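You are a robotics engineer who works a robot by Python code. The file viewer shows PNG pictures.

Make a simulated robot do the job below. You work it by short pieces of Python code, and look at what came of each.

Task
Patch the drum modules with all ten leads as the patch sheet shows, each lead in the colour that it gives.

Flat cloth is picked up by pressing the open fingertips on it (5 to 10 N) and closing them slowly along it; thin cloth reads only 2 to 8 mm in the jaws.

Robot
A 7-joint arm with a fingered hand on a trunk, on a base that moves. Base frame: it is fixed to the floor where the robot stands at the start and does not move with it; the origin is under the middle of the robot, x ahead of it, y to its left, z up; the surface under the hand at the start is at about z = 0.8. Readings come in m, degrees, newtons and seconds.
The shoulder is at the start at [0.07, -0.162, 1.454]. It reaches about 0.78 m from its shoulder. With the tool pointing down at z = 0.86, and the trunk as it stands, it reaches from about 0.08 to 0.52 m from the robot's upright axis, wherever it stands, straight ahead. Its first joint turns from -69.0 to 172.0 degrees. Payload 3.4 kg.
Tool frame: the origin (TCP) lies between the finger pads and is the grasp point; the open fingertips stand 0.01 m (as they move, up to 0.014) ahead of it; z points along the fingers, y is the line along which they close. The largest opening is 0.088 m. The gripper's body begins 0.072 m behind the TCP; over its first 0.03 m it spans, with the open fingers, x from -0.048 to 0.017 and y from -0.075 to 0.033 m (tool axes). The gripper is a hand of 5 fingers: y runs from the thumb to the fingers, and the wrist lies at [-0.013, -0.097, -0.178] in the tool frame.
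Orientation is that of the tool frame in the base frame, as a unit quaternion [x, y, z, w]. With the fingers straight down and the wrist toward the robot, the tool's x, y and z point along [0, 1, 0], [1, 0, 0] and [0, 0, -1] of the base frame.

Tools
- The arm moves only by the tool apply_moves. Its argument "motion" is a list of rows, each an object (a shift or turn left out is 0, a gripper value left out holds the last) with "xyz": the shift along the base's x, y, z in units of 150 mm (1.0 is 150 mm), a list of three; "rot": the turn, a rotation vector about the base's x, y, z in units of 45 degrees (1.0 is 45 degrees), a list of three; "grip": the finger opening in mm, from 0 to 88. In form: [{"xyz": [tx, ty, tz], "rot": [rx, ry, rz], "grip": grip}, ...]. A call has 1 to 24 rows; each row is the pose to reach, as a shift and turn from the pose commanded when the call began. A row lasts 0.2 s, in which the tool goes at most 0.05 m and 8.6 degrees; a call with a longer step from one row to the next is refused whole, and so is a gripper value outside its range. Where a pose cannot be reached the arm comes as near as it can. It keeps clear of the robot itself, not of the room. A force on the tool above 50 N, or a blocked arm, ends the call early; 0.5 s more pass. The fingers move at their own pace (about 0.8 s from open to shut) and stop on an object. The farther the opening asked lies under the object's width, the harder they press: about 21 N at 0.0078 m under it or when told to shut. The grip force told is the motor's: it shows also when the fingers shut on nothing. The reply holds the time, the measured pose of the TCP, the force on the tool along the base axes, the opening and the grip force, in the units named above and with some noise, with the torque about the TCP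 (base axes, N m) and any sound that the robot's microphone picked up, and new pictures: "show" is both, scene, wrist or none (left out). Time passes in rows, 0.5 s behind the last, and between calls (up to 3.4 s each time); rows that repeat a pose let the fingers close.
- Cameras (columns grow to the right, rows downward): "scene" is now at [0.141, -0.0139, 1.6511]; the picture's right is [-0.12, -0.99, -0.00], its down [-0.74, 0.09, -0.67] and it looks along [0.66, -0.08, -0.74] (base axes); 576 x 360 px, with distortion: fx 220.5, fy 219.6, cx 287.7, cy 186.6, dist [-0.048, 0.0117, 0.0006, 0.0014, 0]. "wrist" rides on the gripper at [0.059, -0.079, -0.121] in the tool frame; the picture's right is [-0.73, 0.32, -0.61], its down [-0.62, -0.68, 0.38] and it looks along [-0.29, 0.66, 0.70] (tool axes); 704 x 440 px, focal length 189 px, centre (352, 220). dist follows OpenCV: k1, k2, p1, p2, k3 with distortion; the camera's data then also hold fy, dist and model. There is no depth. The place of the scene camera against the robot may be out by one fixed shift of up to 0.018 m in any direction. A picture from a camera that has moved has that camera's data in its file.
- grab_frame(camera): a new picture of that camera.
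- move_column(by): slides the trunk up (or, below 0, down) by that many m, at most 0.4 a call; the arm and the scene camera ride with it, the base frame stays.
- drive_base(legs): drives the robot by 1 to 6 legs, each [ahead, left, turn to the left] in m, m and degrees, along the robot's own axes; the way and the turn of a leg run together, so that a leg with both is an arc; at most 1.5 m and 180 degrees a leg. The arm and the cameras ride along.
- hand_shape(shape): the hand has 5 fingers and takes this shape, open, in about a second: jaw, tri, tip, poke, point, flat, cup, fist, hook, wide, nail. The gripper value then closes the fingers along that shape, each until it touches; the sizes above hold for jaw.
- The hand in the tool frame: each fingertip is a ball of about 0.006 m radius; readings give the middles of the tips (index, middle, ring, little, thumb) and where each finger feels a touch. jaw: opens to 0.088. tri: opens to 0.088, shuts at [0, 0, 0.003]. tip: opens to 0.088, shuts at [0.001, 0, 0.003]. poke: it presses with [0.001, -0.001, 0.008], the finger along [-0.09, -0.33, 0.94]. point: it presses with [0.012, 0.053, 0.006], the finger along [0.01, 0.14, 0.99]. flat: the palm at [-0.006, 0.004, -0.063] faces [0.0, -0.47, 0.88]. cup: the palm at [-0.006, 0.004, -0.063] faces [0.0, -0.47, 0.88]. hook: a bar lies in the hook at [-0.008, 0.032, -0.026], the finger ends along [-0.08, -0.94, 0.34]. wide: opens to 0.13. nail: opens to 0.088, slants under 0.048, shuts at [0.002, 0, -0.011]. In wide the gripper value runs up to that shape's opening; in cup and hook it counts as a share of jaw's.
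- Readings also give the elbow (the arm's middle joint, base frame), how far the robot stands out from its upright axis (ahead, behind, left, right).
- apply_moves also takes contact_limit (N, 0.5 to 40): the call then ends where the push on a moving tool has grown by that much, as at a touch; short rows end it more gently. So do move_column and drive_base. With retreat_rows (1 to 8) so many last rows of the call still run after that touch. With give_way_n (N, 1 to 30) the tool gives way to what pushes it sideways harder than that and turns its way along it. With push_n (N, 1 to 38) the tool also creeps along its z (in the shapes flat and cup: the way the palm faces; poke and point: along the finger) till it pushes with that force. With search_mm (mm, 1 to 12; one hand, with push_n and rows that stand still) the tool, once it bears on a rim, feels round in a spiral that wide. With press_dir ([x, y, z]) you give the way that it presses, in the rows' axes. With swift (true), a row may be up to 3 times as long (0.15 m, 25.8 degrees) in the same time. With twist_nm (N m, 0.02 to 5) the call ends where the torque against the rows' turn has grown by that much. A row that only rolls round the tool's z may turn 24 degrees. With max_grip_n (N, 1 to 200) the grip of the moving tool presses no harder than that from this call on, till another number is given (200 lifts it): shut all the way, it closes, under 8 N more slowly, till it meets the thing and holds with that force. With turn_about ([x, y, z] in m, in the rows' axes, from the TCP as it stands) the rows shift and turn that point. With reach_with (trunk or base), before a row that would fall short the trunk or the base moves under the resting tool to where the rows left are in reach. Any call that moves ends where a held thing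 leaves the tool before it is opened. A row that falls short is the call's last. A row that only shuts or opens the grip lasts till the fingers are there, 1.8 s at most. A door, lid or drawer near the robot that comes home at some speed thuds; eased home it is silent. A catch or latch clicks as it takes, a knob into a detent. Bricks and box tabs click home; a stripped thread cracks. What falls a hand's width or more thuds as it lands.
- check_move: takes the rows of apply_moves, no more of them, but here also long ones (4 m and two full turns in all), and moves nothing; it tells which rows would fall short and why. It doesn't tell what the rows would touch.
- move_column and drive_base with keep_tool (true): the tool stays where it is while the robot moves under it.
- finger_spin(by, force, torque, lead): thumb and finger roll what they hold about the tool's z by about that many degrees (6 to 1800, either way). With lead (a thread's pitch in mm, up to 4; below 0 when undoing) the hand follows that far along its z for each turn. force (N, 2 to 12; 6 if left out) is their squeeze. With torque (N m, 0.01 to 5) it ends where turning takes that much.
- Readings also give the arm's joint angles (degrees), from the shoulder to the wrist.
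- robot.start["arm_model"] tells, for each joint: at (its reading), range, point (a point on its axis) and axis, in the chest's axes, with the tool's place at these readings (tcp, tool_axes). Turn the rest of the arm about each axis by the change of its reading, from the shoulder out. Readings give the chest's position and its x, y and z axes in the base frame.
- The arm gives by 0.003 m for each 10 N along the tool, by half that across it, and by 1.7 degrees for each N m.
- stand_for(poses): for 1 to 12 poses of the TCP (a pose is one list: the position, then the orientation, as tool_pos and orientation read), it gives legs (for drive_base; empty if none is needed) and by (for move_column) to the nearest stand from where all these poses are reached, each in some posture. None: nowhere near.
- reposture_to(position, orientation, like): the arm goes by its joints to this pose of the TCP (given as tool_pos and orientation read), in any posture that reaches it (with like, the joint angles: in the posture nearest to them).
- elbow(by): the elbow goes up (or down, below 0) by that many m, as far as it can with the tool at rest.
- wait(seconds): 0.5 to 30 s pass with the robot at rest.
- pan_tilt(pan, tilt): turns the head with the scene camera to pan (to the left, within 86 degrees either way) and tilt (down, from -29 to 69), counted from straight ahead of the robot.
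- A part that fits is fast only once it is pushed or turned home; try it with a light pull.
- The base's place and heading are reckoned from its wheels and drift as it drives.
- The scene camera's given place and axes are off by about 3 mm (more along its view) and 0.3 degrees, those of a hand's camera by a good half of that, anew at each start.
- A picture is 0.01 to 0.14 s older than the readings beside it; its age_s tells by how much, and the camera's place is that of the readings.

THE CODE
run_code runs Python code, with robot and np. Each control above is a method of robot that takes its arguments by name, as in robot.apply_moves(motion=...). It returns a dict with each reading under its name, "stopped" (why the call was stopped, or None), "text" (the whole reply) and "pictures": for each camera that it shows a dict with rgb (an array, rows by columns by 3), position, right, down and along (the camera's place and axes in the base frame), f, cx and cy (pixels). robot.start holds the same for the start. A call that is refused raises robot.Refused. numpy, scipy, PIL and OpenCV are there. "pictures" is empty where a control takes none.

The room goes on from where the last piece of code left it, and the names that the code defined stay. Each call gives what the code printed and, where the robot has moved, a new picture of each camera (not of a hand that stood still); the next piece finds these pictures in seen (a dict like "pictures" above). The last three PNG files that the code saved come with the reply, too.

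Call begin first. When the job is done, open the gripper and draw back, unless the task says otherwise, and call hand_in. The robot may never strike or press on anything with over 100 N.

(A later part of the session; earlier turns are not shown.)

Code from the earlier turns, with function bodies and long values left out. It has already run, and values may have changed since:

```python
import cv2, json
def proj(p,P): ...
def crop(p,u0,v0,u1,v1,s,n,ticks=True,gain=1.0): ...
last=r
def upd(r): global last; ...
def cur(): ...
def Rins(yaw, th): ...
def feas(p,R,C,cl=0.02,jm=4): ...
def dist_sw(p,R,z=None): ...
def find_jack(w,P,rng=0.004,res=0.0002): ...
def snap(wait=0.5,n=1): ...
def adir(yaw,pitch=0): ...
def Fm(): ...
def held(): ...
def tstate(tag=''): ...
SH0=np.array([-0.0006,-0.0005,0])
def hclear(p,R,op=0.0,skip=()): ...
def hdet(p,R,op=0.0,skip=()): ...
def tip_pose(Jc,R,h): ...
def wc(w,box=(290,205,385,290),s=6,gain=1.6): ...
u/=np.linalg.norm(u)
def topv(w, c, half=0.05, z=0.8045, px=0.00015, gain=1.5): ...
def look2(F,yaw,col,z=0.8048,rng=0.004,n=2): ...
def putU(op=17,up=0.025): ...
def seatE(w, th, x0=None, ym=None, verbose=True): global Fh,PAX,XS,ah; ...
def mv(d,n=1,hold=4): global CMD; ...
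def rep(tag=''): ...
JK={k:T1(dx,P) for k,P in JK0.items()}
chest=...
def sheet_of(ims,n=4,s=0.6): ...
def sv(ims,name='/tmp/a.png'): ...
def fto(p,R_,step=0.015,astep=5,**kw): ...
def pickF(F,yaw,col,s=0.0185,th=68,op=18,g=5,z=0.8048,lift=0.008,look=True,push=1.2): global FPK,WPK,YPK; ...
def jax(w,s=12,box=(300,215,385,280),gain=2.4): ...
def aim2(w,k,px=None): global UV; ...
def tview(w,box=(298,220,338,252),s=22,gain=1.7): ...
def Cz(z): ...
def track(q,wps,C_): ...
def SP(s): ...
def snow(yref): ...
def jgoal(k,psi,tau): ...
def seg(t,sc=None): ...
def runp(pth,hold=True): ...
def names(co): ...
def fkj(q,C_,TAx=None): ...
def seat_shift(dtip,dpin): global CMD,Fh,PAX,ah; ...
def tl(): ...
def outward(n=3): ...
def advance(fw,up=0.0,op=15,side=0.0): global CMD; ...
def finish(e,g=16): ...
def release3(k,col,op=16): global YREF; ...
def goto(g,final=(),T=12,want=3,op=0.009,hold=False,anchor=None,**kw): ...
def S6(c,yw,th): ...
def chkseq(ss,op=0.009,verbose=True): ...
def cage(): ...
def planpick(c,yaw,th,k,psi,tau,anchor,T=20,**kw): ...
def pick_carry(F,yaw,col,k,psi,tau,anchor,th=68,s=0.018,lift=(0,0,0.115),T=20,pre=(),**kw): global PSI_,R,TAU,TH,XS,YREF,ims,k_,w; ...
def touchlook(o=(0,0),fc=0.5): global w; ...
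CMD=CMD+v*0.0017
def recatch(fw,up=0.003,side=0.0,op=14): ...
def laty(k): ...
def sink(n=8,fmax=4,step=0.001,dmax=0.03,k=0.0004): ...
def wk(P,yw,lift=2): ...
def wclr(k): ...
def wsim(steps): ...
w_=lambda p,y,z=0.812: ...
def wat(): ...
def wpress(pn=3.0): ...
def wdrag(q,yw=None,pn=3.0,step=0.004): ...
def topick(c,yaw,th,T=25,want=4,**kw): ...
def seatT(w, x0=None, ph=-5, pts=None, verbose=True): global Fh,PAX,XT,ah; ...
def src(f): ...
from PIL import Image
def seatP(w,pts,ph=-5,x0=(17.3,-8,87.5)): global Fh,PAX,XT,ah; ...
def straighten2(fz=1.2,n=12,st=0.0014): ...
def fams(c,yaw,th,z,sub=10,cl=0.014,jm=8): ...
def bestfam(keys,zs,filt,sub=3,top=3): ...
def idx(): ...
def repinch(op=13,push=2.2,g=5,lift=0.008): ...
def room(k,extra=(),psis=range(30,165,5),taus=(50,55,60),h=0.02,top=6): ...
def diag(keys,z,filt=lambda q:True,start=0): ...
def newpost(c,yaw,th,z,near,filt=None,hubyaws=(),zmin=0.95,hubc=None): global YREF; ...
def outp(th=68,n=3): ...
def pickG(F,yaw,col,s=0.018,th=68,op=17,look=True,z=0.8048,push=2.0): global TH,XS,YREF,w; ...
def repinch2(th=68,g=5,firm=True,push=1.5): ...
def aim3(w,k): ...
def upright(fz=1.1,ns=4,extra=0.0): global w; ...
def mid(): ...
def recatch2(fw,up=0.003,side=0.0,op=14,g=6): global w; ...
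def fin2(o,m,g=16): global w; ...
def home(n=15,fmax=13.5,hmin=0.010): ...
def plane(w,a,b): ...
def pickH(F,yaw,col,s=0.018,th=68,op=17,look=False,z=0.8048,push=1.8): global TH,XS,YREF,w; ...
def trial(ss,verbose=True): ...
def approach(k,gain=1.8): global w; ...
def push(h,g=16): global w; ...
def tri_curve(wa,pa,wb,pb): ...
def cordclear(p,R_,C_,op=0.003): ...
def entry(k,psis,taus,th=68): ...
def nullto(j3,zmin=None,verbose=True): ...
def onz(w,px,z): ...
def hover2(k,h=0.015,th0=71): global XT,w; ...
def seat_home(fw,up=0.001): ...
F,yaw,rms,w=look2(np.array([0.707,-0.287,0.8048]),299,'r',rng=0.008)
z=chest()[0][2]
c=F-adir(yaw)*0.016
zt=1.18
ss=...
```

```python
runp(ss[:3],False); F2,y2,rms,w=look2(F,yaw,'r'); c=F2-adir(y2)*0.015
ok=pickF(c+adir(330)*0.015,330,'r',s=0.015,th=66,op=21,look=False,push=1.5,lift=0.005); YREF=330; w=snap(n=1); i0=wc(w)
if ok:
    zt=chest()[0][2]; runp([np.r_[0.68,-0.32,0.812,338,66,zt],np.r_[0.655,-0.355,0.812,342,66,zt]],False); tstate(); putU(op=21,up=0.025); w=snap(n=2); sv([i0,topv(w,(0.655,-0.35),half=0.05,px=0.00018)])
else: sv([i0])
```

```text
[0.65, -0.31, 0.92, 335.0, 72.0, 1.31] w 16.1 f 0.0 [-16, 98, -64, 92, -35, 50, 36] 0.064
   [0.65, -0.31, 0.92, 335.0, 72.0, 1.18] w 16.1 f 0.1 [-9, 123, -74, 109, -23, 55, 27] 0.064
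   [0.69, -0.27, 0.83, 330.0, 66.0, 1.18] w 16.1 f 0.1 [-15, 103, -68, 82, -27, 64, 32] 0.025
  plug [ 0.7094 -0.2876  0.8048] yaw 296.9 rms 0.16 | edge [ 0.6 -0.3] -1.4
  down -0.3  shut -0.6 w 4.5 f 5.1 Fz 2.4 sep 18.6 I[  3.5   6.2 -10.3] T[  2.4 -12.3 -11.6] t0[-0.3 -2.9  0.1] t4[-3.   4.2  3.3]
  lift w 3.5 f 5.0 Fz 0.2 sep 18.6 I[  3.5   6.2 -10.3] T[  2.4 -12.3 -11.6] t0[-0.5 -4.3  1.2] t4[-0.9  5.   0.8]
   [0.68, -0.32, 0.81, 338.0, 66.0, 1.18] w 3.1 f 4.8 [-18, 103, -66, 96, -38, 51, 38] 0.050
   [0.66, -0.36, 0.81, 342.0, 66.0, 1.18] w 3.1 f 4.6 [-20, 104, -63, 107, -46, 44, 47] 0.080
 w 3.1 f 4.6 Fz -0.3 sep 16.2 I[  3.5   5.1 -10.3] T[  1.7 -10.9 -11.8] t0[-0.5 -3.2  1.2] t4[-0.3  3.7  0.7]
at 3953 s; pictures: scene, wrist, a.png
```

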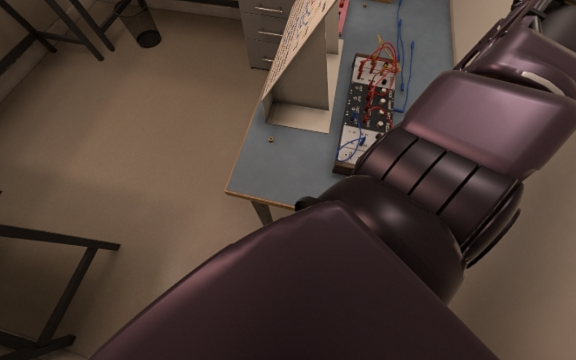

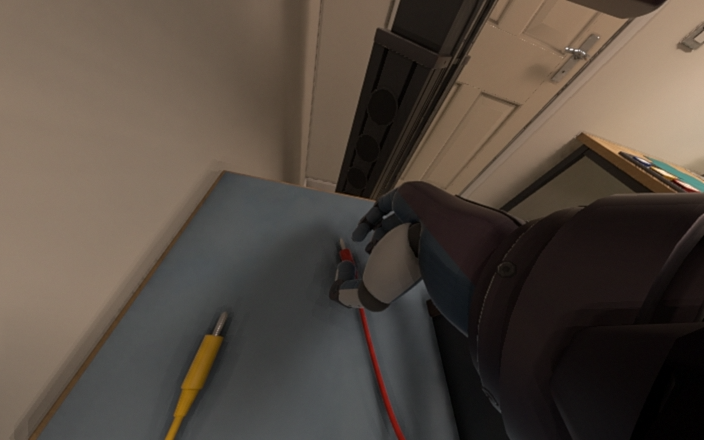

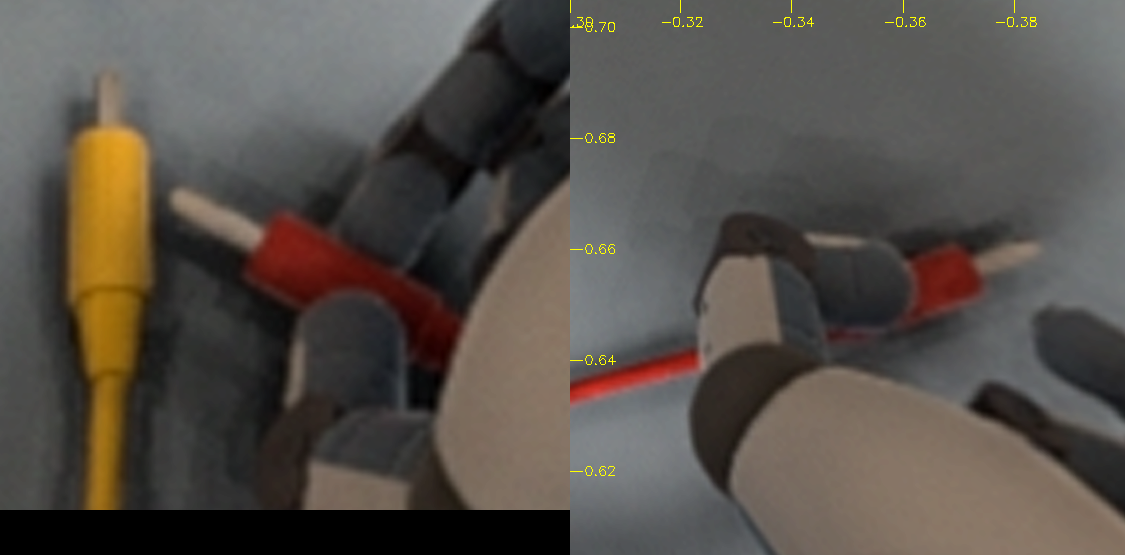

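```python
F=np.array([0.656,-0.372,0.8048]); yaw=289; c=F-adir(yaw)*0.018; z=chest()[0][2]; zt=1.27
ss=[np.r_[0.655,-0.36,0.87,330,70,z],np.r_[0.655,-0.36,0.87,330,70,zt],np.r_[0.652,-0.355,0.87,300,72,zt],np.r_[c-adir(yaw)*0.008+[0,0,0.035],yaw,68,zt]]
if chkseq(ss): runp(ss,False)
F,yaw,rms,w=look2(F,yaw,'r',rng=0.006); c=F-adir(yaw)*0.018; zt=chest()[0][2]; k_='B'; PSI_,TAU=109,56; R=Rins(PSI_,TAU); g,fin=jgoal('B',109,56); g[2]=0.97
ss=[np.r_[c,yaw,68,zt],np.r_[c+[0,0,0.065],yaw,74,zt],np.r_[0.62,-0.34,0.96,289,90,zt],np.r_[0.53,-0.29,1.02,289,103,zt],np.r_[0.485,-0.17,1.05,289,112,zt],np.r_[0.487,-0.05,1.02,289,125,zt],np.r_[g,zt]]+[np.r_[f,zt] for f in fin]
print(chkseq(ss,op=0.004)); sv([IML])
```

```text
[0.655, -0.36, 0.87, 330.0, 70.0, 1.176] m 31 arm 56 hand 24 case [-9, 116, -79, 113, -25, 44, 31]
    [0.655, -0.36, 0.87, 330.0, 70.0, 1.27] m 34 arm 56 hand 43 case [-13, 98, -73, 99, -32, 42, 38]
    [0.652, -0.355, 0.87, 300.0, 72.0, 1.27] m 35 arm 33 hand 40 wall [-9, 97, -87, 93, 9, 46, 20]
    [0.648, -0.347, 0.84, 289.0, 68.0, 1.27] m 31 arm 34 hand 28 case [-9, 90, -87, 83, 14, 50, 28]
   [0.66, -0.36, 0.87, 330.0, 70.0, 1.18] w 21.5 f 0.0 [-9, 116, -79, 113, -25, 44, 31] 0.055
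   [0.66, -0.36, 0.87, 330.0, 70.0, 1.27] w 21.5 f 0.1 [-12, 98, -74, 100, -32, 42, 38] 0.055
   [0.65, -0.36, 0.87, 300.0, 72.0, 1.27] w 21.5 f 0.0 [-8, 98, -88, 93, 9, 46, 20] 0.033
   [0.65, -0.35, 0.84, 289.0, 68.0, 1.27] w 21.5 f 0.0 [-8, 91, -88, 84, 14, 50, 28] 0.035
  plug [ 0.6565 -0.3711  0.8048] yaw 287.9 rms 0.18 | edge [-0. -0.] -0.0
    [0.651, -0.354, 0.805, 287.935, 68.0, 1.271] m 30 arm 30 hand 10 table [-9, 83, -88, 76, 15, 51, 27]
    [0.651, -0.354, 0.87, 287.935, 74.0, 1.271] m 31 arm 25 hand 19 table [-12, 97, -90, 93, 27, 48, 12]
    [0.62, -0.34, 0.96, 289.0, 90.0, 1.271] m 30 arm 27 hand 25 wall [-4, 116, -99, 114, 42, 46, -13]
    [0.53, -0.29, 1.02, 289.0, 103.0, 1.271] m 16 arm 52 hand 50 wall [2, 130, -86, 128, 49, 36, -14]
    [0.485, -0.17, 1.05, 289.0, 112.0, 1.271] m 17 arm 63 hand 65 sheet [-3, 129, -68, 112, 47, 38, 1]
    [0.487, -0.05, 1.02, 289.0, 125.0, 1.271] m 20 arm 54 hand 62 sheet [-8, 112, -57, 84, 43, 41, 2]
    [0.496, -0.026, 0.97, 289.0, 134.0, 1.271] m 37 arm 59 hand 68 sheet [-4, 100, -58, 74, 45, 41, -10]
    [0.496, -0.026, 0.9, 289.0, 146.0, 1.271] m 36 arm 68 hand 18 D [-2, 85, -61, 64, 56, 45, -34]
    [0.496, -0.026, 0.865, 289.0, 146.0, 1.271] m 34 arm 70 hand 5 knob [1, 77, -62, 55, 50, 47, -31]
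True
at 3960 s; pictures: scene, wrist, a.png
```

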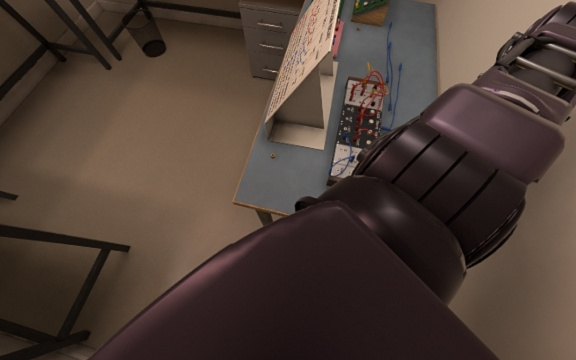

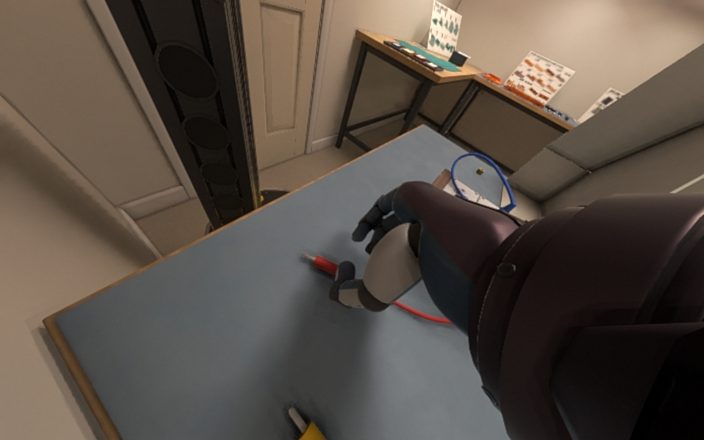

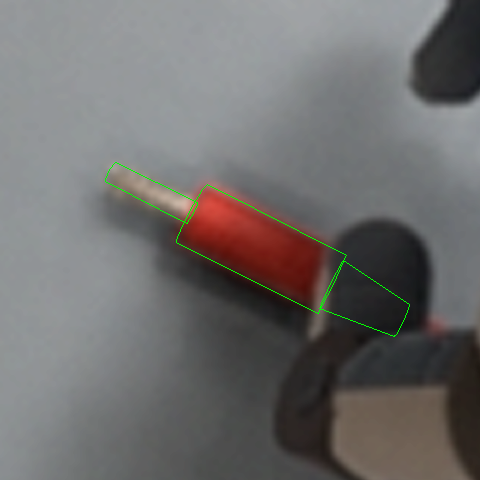

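```python
print(hclear(*SP(np.r_[c,yaw,65,zt]),0.008)); print(pickH(F,yaw,'r',th=65,s=0.0185))
```

```text
(0.0079, 'table')
  down -0.9  shut -0.9 w 6.1 f 3.1 Fz 1.0 sep 19.1 I[  3.1   8.3 -10.3] T[  2.  -10.7 -12.1] t0[-1.  -3.9  0. ] t4[0.1 4.5 1.5]
  lift w 6.2 f 3.3 Fz -0.3 sep 19.3 I[  3.4   8.4 -10. ] T[  2.  -10.7 -12.1] t0[-1.7 -5.1 -0.9] t4[0.2 4.1 0.4]
  outward 1.1
  firm w 5.8 f 4.0 Fz 0.1 sep 18.4 I[  3.    7.4 -10.7] T[  2.7 -11.  -11.6] t0[-0.6 -4.5  0.6] t4[-0.7  4.4  0.8]
  cap w 5.8 f 2.9 Fz -0.7 sep 18.2 I[  3.    7.4 -10.7] T[  2.  -10.7 -12.5] t0[-0.9 -4.3  0.9] t4[-0.5  2.8  1.6]
  outward 3.3
  seat front [20.6 -3.2 -1.4] z -9.8 phi -4.6 ym -1.6 tip [33.2 -4.4  4.5] n 43 rms 0.79
True
at 3971 s; pictures: scene, wrist, a.png
```

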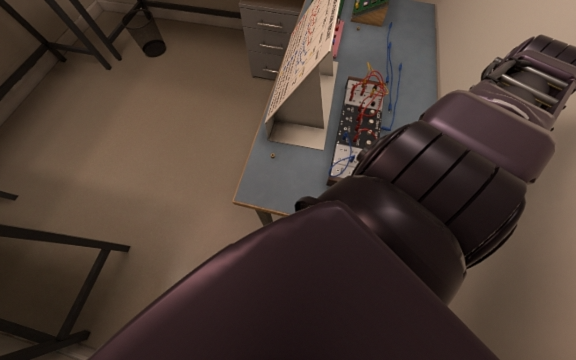

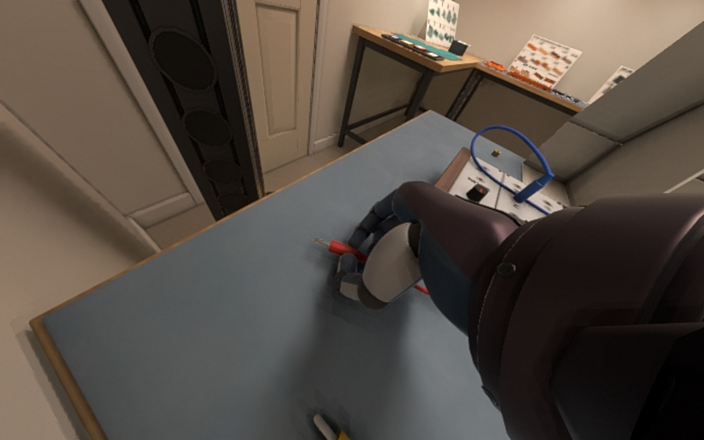

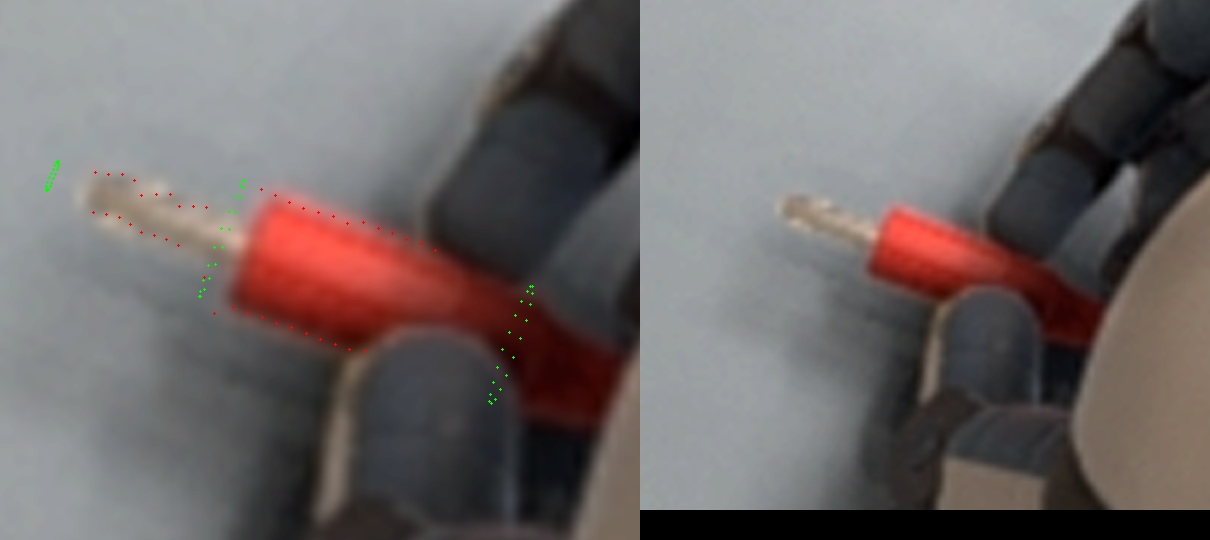

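```python
XS=(18,-9.3,-5); w=snap(n=2); ims=[seatE(w,65)]; ok=runp(ss[1:5]); w3=snap(n=1); ok=ok and runp(ss[5:7]); sheet_of(ims,n=4); Image.fromarray(w3['rgb']).save('/tmp/w3.png'); tstate()
```

```text
seat front [18.  -2.6 -1.7] z -8.9 phi -3.1 ym -1.6 tip [30.6 -3.3  4.2] n 44 rms 0.97
   [0.65, -0.35, 0.87, 287.94, 74.0, 1.27] w 5.8 f 3.2 [-12, 97, -90, 94, 28, 48, 12] 0.026
   [0.62, -0.34, 0.96, 289.0, 90.0, 1.27] w 5.8 f 2.7 [-4, 116, -99, 115, 42, 46, -14] 0.041
   [0.53, -0.29, 1.02, 289.0, 103.0, 1.27] w 5.7 f 2.7 [2, 130, -86, 129, 49, 35, -14] 0.109
   [0.48, -0.17, 1.05, 289.0, 112.0, 1.27] w 5.7 f 2.8 [-3, 128, -67, 112, 47, 38, 2] 0.062
   [0.49, -0.05, 1.02, 289.0, 125.0, 1.27] w 5.7 f 2.7 [-8, 112, -57, 84, 43, 41, 2] 0.059
   [0.5, -0.03, 0.97, 289.0, 134.0, 1.27] w 5.7 f 2.8 [-3, 100, -59, 76, 45, 40, -11] 0.067
 w 5.7 f 3.2 Fz 0.2 sep 18.2 I[  3.    7.4 -10.7] T[  2.  -10.7 -12.5] t0[-1.3 -4.6  2.5] t4[0.2 2.9 2.4]
at 3985 s; pictures: scene, wrist, o.png, w3.png
```

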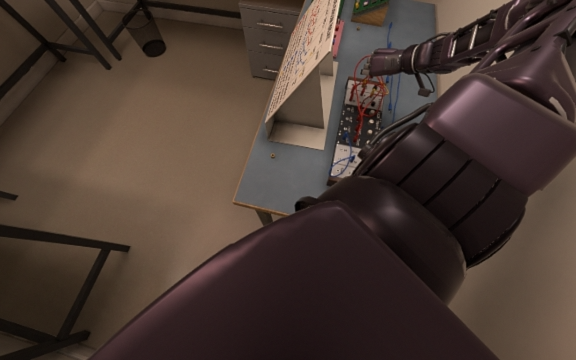

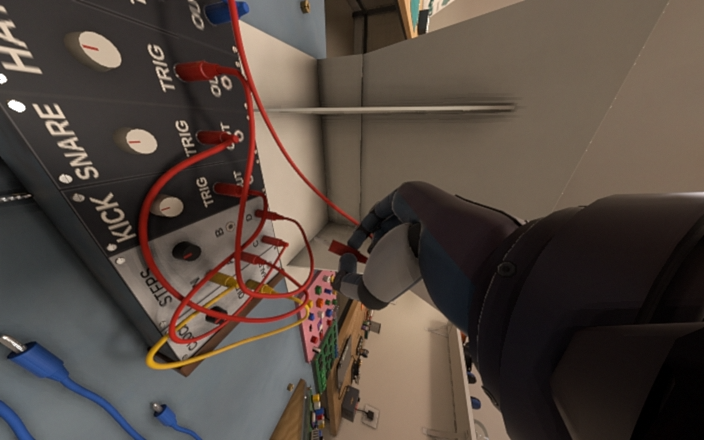

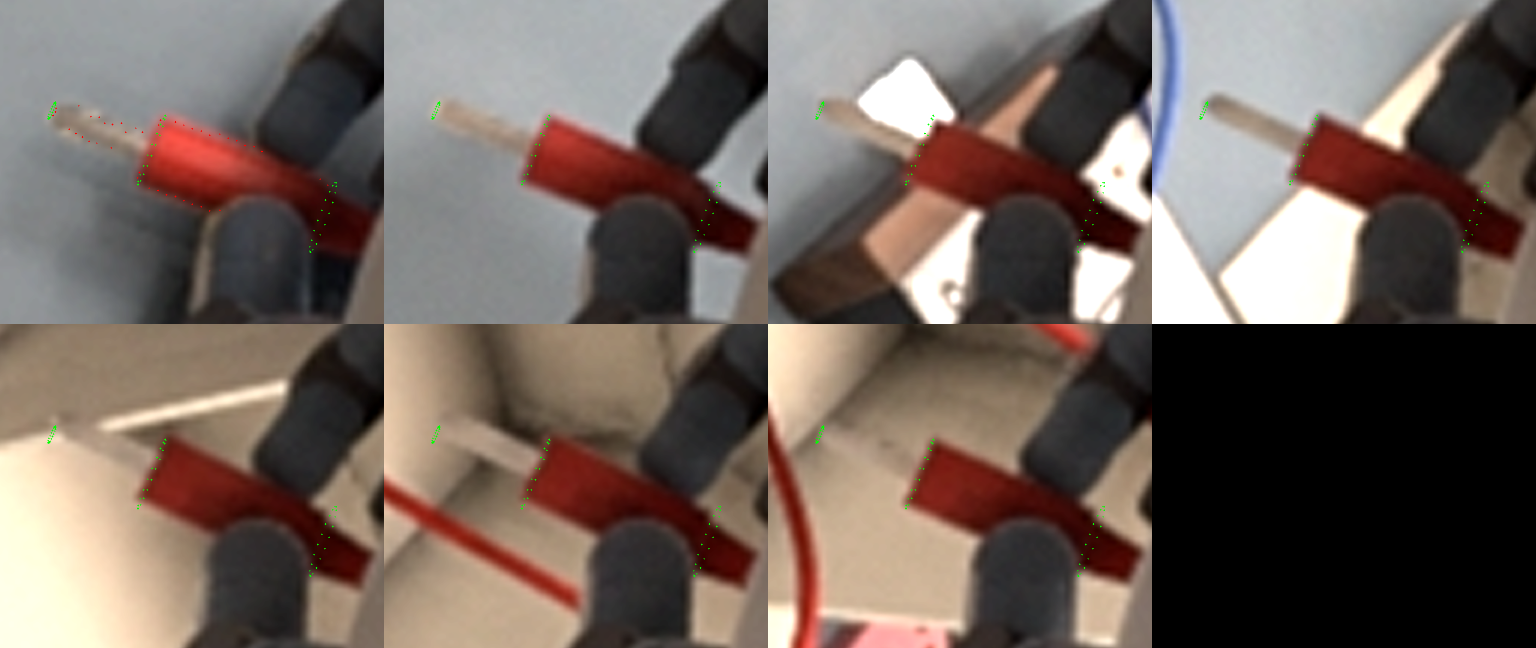

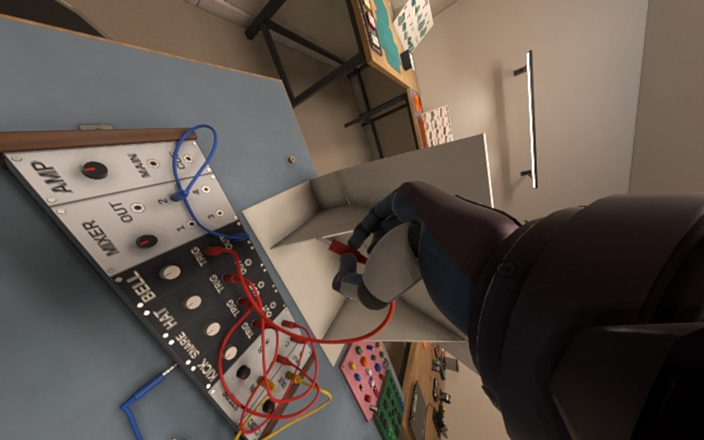

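```python
zt=chest()[0][2]; s2=[np.r_[0.49,-0.06,1.04,289,122,zt],np.r_[0.45,-0.06,1.05,289,122,zt],np.r_[0.448,-0.026,1.0,289,128,zt],np.r_[0.448,-0.026,0.96,289,134,zt],np.r_[0.496,-0.026,0.96,289,134,zt]]; vs=[]
if chkseq(s2,op=0.003):
    for t in s2:
        seg(t); vs.append(cv2.resize(snap(n=1)['rgb'][:,80:480],None,fx=0.9,fy=0.9))
        if not held(): break
    sv(vs); tstate()
```

```text
[0.49, -0.06, 1.04, 289.0, 122.0, 1.27] m 30 arm 60 hand 68 sheet [-8, 117, -58, 87, 42, 43, 7]
    [0.45, -0.06, 1.05, 289.0, 122.0, 1.27] m 28 arm 20 hand 28 sheet [-11, 119, -50, 90, 41, 38, 10]
    [0.448, -0.026, 1.0, 289.0, 128.0, 1.27] m 30 arm 19 hand 27 sheet [-16, 106, -41, 79, 37, 35, 5]
    [0.448, -0.026, 0.96, 289.0, 134.0, 1.27] m 43 arm 19 hand 28 sheet [-11, 97, -43, 78, 40, 31, -8]
    [0.496, -0.026, 0.96, 289.0, 134.0, 1.27] m 39 arm 30 hand 38 sheet [-12, 99, -52, 73, 47, 42, -12]
 w 5.6 f 3.2 Fz -0.4 sep 18.2 I[  3.    7.4 -10.7] T[  2.  -10.7 -12.5] t0[-0.4 -5.   1.6] t4[0.1 4.2 2.1]
at 3993 s; pictures: scene, wrist, a.png
```

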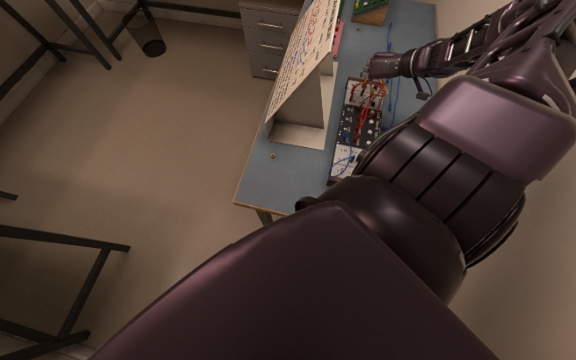

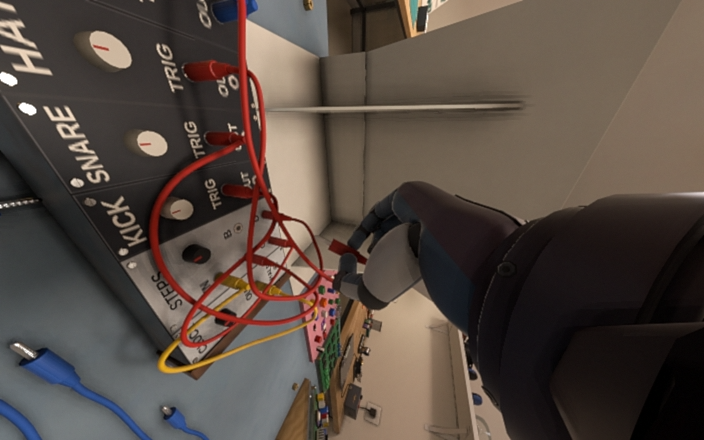

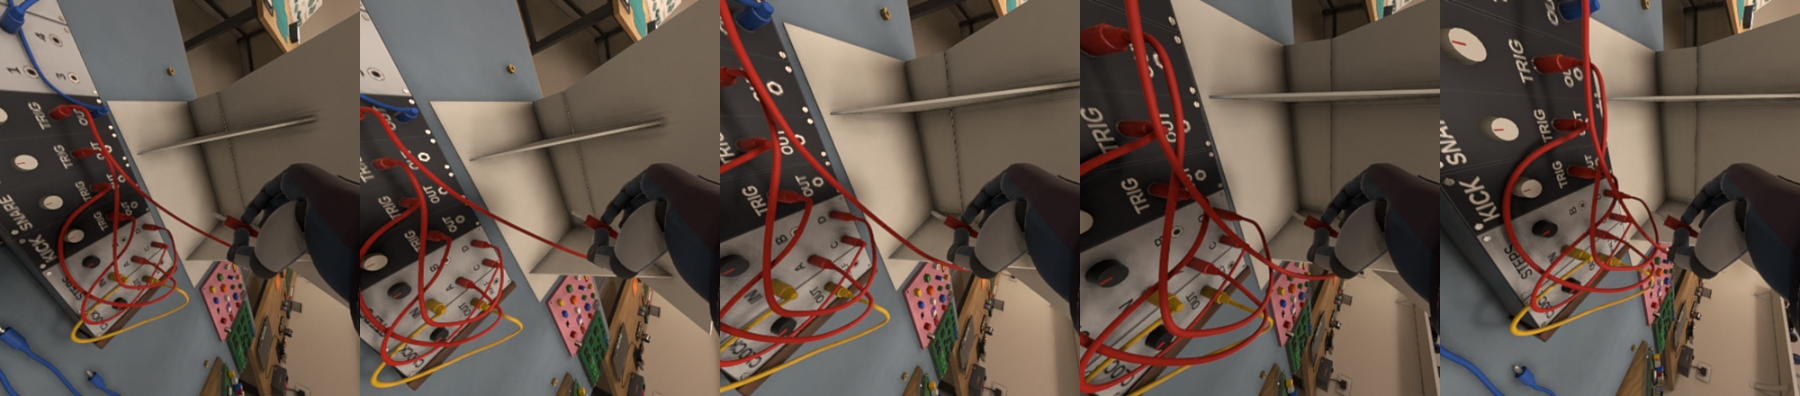

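```python
vs=[]
for t in [np.r_[0.496,-0.024,0.935,289,142,zt],np.r_[0.495,-0.022,0.915,289,146,zt],np.r_[0.495,-0.021,0.90,289,146,zt]]:
    r=fto(*SP(t),step=0.006,contact_limit=2.5); w=snap(n=2); tstate(); print(r['stopped'],np.round(Fm(),1)); vs.append(crop(w,240,150,400,330,3,None,gain=1.5))
    if r['stopped'] or not held(): break
sv(vs)
```

```text
w 5.6 f 3.1 Fz -0.1 sep 18.2 I[  3.    7.4 -10.7] T[  2.  -10.7 -12.5] t0[-0.8 -4.9  2.3] t4[0.3 4.1 3.4]
None [-0.1 -0.2 -0. ]
 w 5.6 f 3.2 Fz -0.2 sep 18.2 I[  3.    7.4 -10.7] T[  2.  -10.7 -12.5] t0[-0.8 -5.5  1.7] t4[0.8 3.5 2.8]
None [-0.1 -0.1 -0.2]
 w 5.6 f 2.9 Fz 0.2 sep 18.2 I[  3.    7.4 -10.7] T[  2.  -10.7 -12.5] t0[-1.1 -4.   1.7] t4[-0.7  4.4  2.4]
None [-0.2  0.1  0.2]
at 3998 s; pictures: scene, wrist, a.png
```

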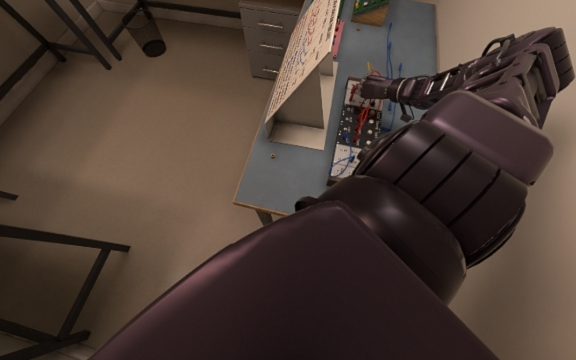

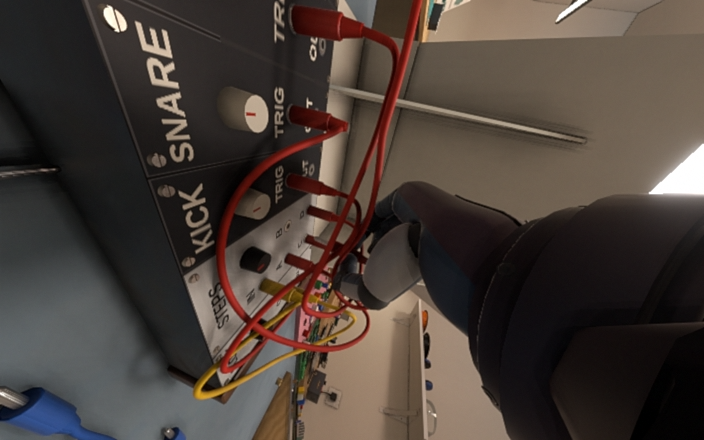

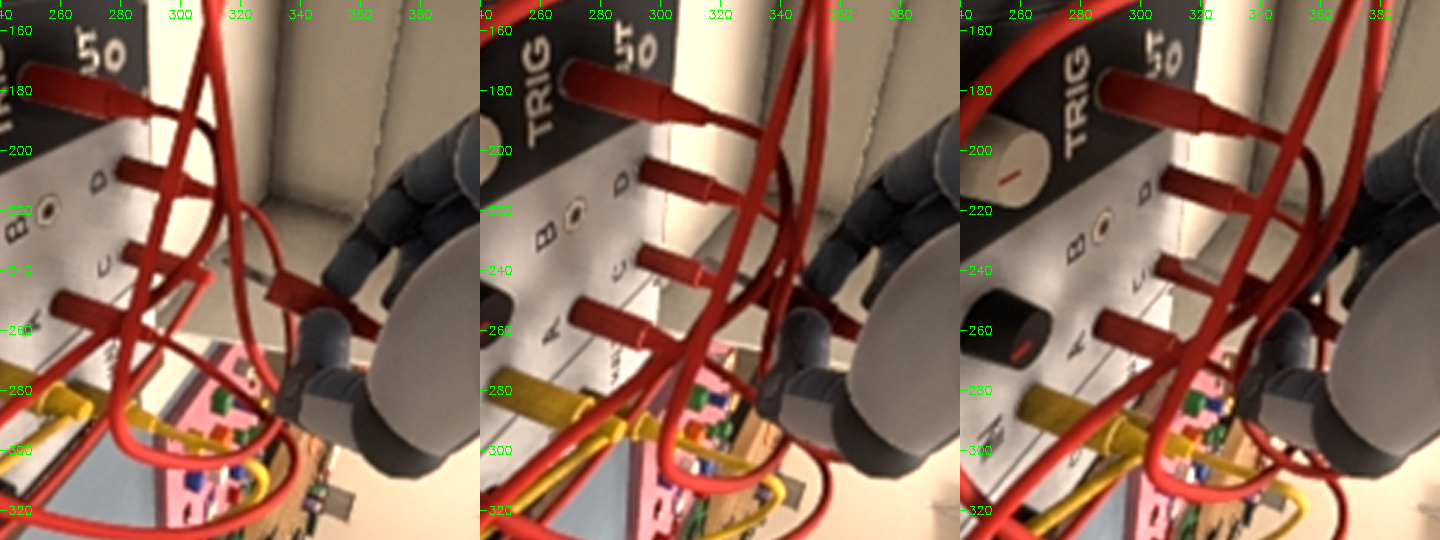

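```python
t=tip_pose(JK['B']+SH0,R,0.012); t=t if isinstance(t,tuple) else (t,R); r=fto(*t,step=0.004,contact_limit=2.5); upd(robot.wait(seconds=0.6)); w=snap(n=4); tstate(); print(r['stopped'],np.round(Fm(),1),hclear(*cur(),0.003,skip=('B',)))
sv([crop(w,285,215,375,275,14,None,gain=1.9,ticks=True)]); print(proj(w,JK['B']+SH0),find_jack(w,JK['B']+SH0))
```

```text
w 5.6 f 2.9 Fz 0.6 sep 18.2 I[  3.    7.4 -10.7] T[  2.  -10.7 -12.5] t0[-0.5 -4.1  1.4] t4[-0.3  3.3  2.3]
None [-0.3  0.   0.6] (0.0088, 'D')
[[300.1827 234.8099]] (array([301.288 , 235.4447]), 0.6164890712387623, array([ 0.493 , -0.0243,  0.8452]))
at 4000 s; pictures: scene, wrist, a.png
```

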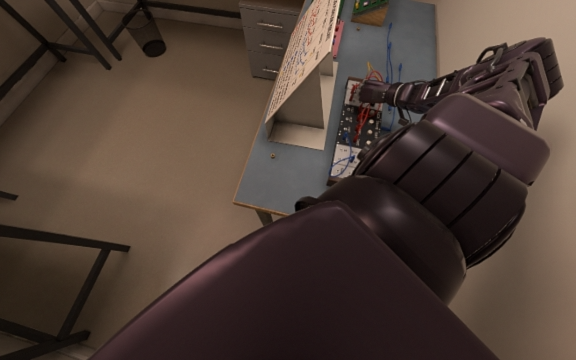

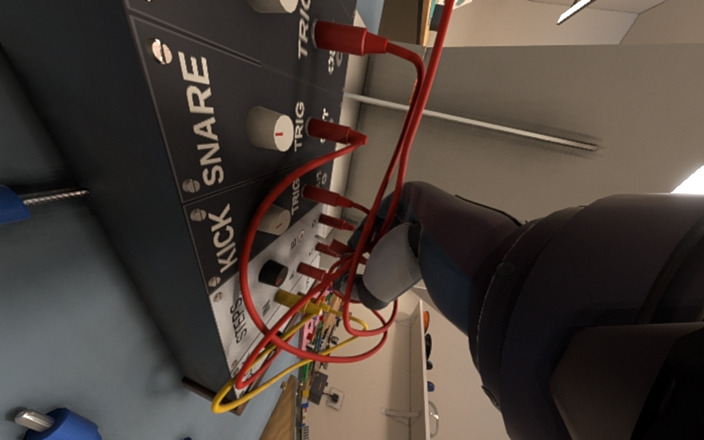

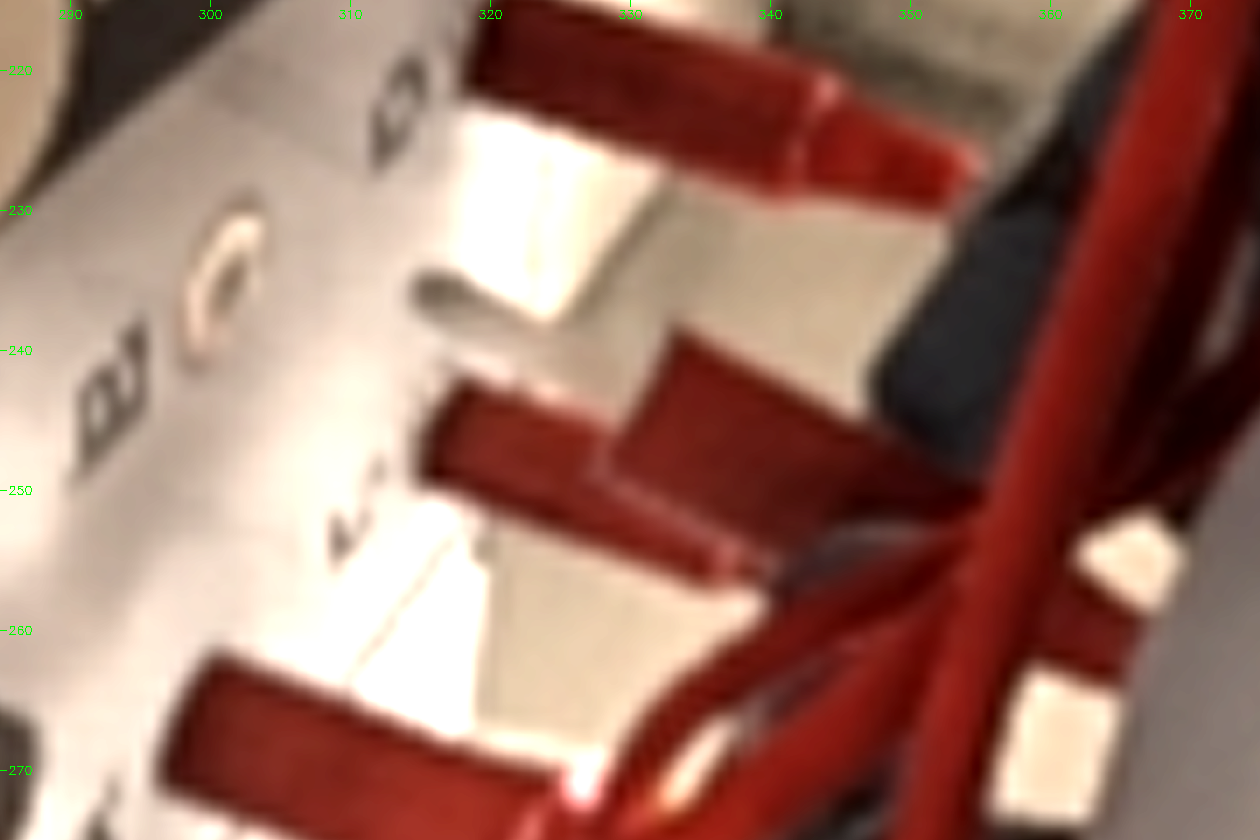

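```python
im=seatP(w,((314.3,235.9),(330.6,243.5)),x0=(17,-8,72)); aim2(w,'B',(301.2,235.2)); mv([0,0,0.004]-CMD+u*-0.002,hold=4); upd(robot.wait(seconds=1.0)); FB=Fm()[2]; w=snap(n=3); i0=tview(w,box=(296,220,336,252),s=18,gain=1.8); print('base',FB,hclear(*cur(),0.003,skip=('B',))); aim3(w,'B')
z_,im=touchlook((-2,0),fc=FB+0.7); sv([i0,tview(w,box=(296,220,336,252),s=18,gain=1.8)])
```

```text
seat [17.4 -9.1 74.9] res [-0.1 -0.   0.1  0. ] ym -1.6
  J shift [ 0.3 -0.   0.8] tip [-6.7  2.7 12.2] axis [-0.32  0.1  -0.94]
base 0.35 (0.0017, 'D')
  poor jack fit, kept
   (-2, 0) z -2.0 F [-0.2 -0.3  1.5] w 5.6 read [-1.8 -0.6 -2. ]
at 4013 s; pictures: scene, wrist, a.png
```

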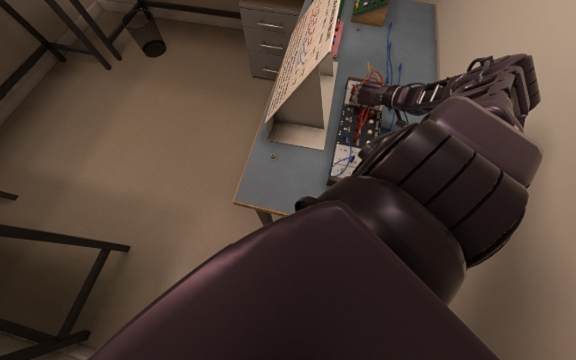

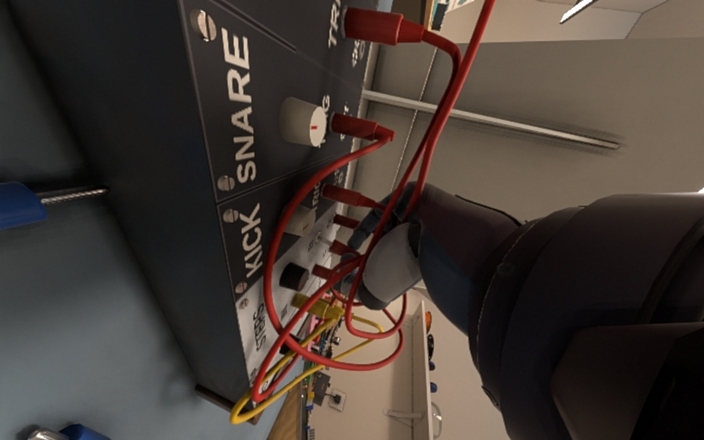

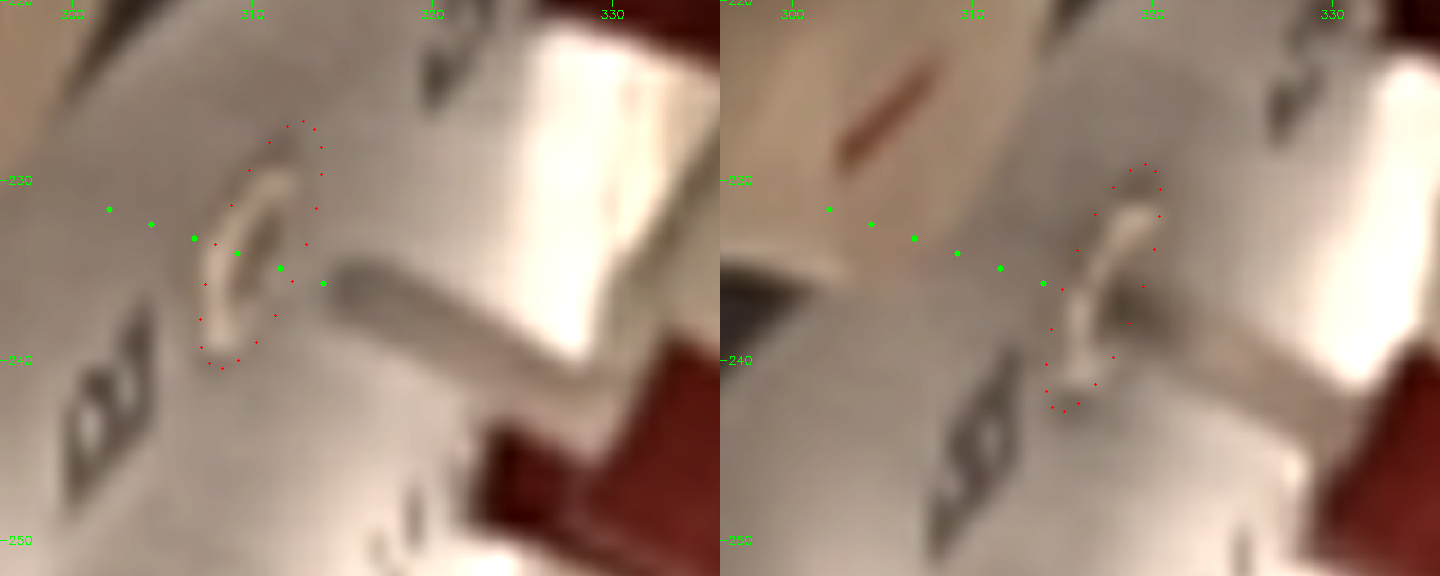

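```python
seat_shift(0.002,0.0); upright(fz=1.5,ns=3); print(hclear(*cur(),0.003,skip=('B',)))
```

```text
tip moved [ 1.9  0.  -0.6] axis [-0.26  0.1  -0.96]
  pinch [ 8.1 -3.1 27.3]
  str pinch cmd 6.8 -2.6 h 27.3 read 7.2 -3.5 26.8 | F 0.0 -0.2 2.3 w 4.0 g 4 
  str pinch cmd 5.5 -2.1 h 27.7 read 6.0 -2.1 27.3 | F 0.2 -0.4 1.7 w 3.4 g 3 
  str pinch cmd 4.2 -1.7 h 27.7 read 4.9 -1.3 26.3 | F 0.5 -0.5 2.5 w 3.4 g 3 
  str pinch cmd 2.9 -1.2 h 28.1 read 3.5 -0.3 28.2 | F 0.8 -0.7 1.1 w 3.3 g 3 
  str pinch cmd 1.6 -0.6 h 28.1 read 2.3 -1.4 27.7 | F 0.3 -0.5 0.3 w 3.1 g 3 
  str pinch cmd 0.3 -0.1 h 27.6 read 1.6 -0.4 27.6 | F 0.4 -0.4 1.4 w 3.1 g 2 
  sink pinch cmd 0.3 -0.1 h 26.7 read -0.1 1.1 25.8 | F 0.6 -0.1 2.6 w 2.3 g 5 
  outward 0.006949862684081029 mid [-1.3 -0.3 27. ]
(0.0075, 'KT')
at 4021 s; pictures: scene, wrist, a.png
```

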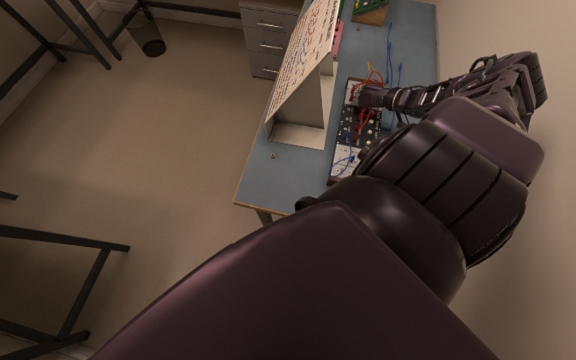

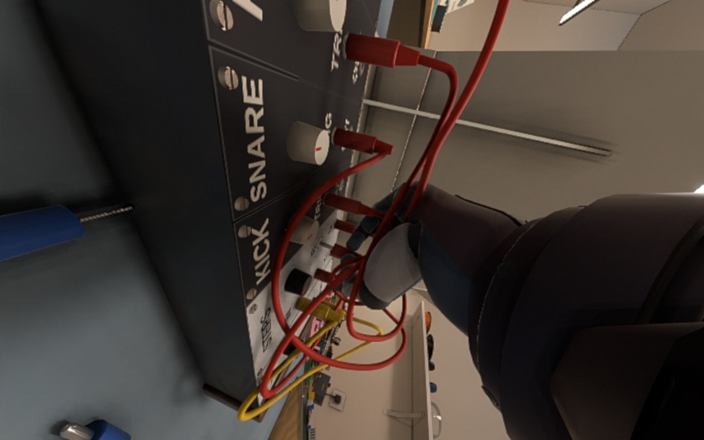

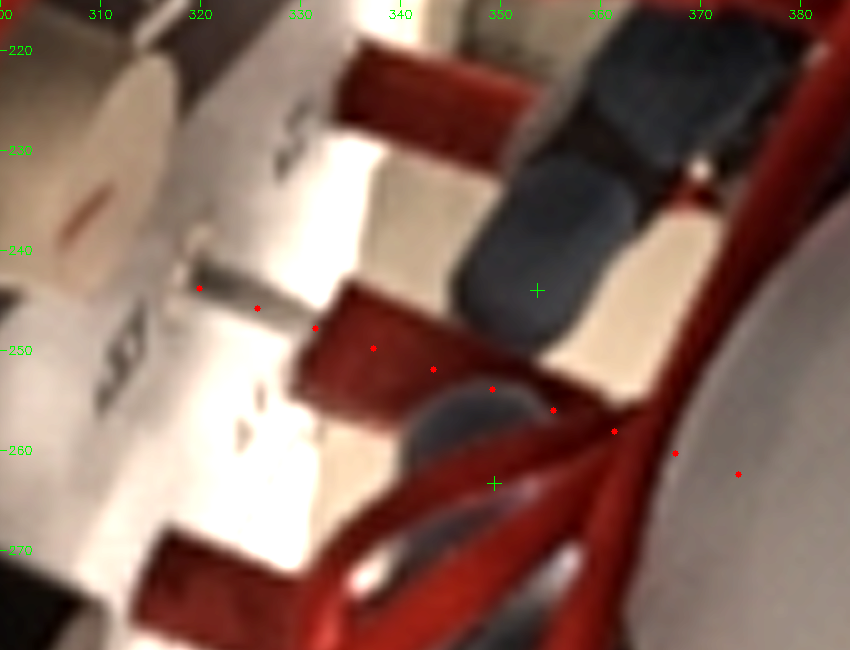

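```python
mv([0,0,0.0009],hold=3); rep('ease')
for i in range(3):
    mv(-adir(PSI_)*0.0012,hold=3); rep('str')
    if last['grip_width']<0.0015: break
for i in range(2): mv([0,0,-0.0008],hold=3); rep('sink')
w=snap(n=2,wait=0); print(outward(1),np.round(mid()*1000,1),hclear(*cur(),0.003,skip=('B',))); sv([jax(w,s=10,gain=2)])
```

```text
ease pinch cmd 0.3 -0.1 h 27.6 read 1.5 1.0 26.2 | F 0.3 0.2 0.0 w 2.9 g 4 
  str pinch cmd -0.8 0.5 h 27.6 read 1.5 1.0 26.2 | F -0.2 -0.6 0.2 w 2.9 g 3 
  str pinch cmd -1.8 1.1 h 27.6 read -0.3 1.5 26.1 | F 0.0 -0.4 1.1 w 2.9 g 4 
  str pinch cmd -2.8 1.8 h 27.6 read -2.1 0.7 26.3 | F 0.3 -0.2 0.6 w 2.9 g 2 
  sink pinch cmd -2.8 1.8 h 26.8 read -2.2 0.8 25.8 | F 0.3 -0.2 1.3 w 2.9 g 3 
  sink pinch cmd -2.8 1.8 h 26.0 read -2.1 1.2 25.4 | F 0.5 -0.1 1.6 w 3.0 g 2 
0.006726985143058945 [-3.  -1.1 26.9] (0.0068, 'KT')
at 4027 s; pictures: scene, wrist, a.png
```

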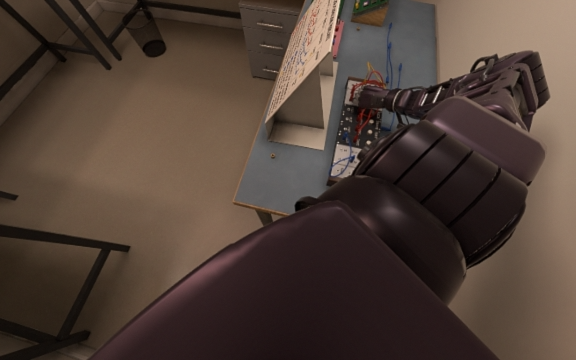

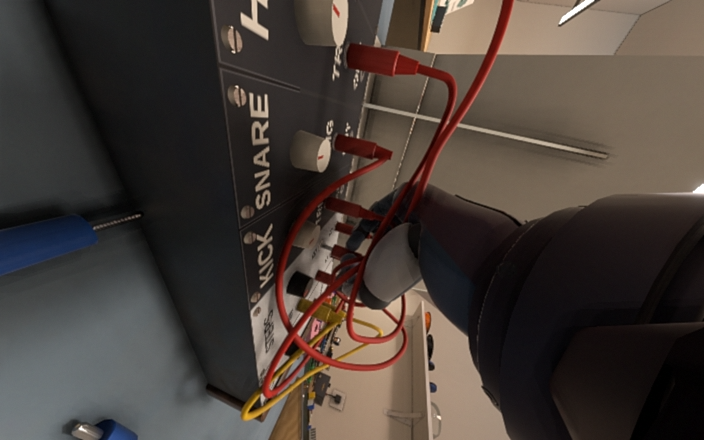

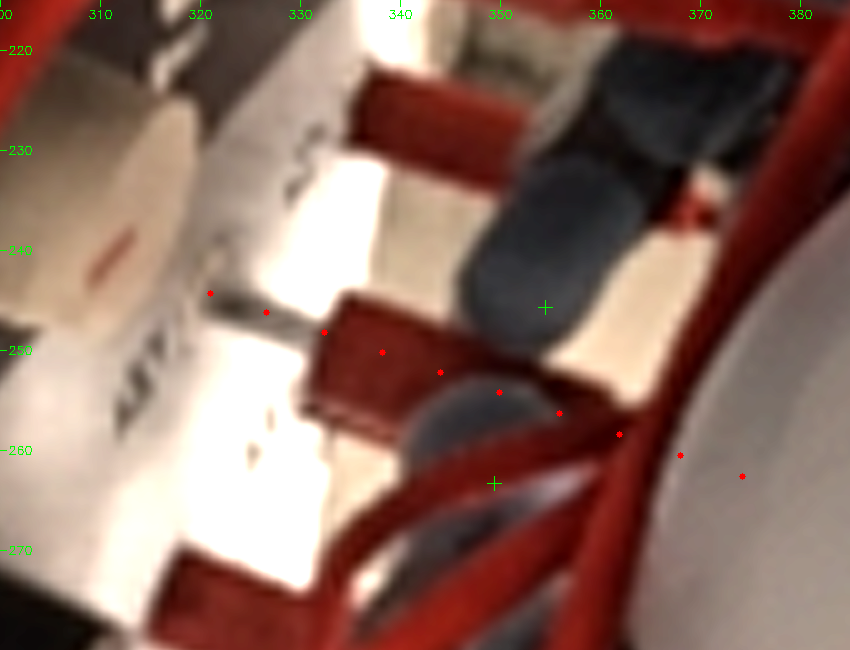

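```python
o_,m_=recatch2(0.0055,up=0.002,op=13)
```

```text
shut w 5.0 f 6.1 Fz 0.5 sep 19.0 I[  2.7   7.7 -10. ] T[  1.8 -11.1 -12.4] t0[ 0.1 -4.8 -0.2] t4[0.1 5.1 1.9]
  room (0.0055, 'D') outward 1.0 mid(fw,left,h) [ 1.5  0.4 28.3] F [-0.1  0.3  0.7]
at 4033 s; pictures: scene, wrist, a.png
```

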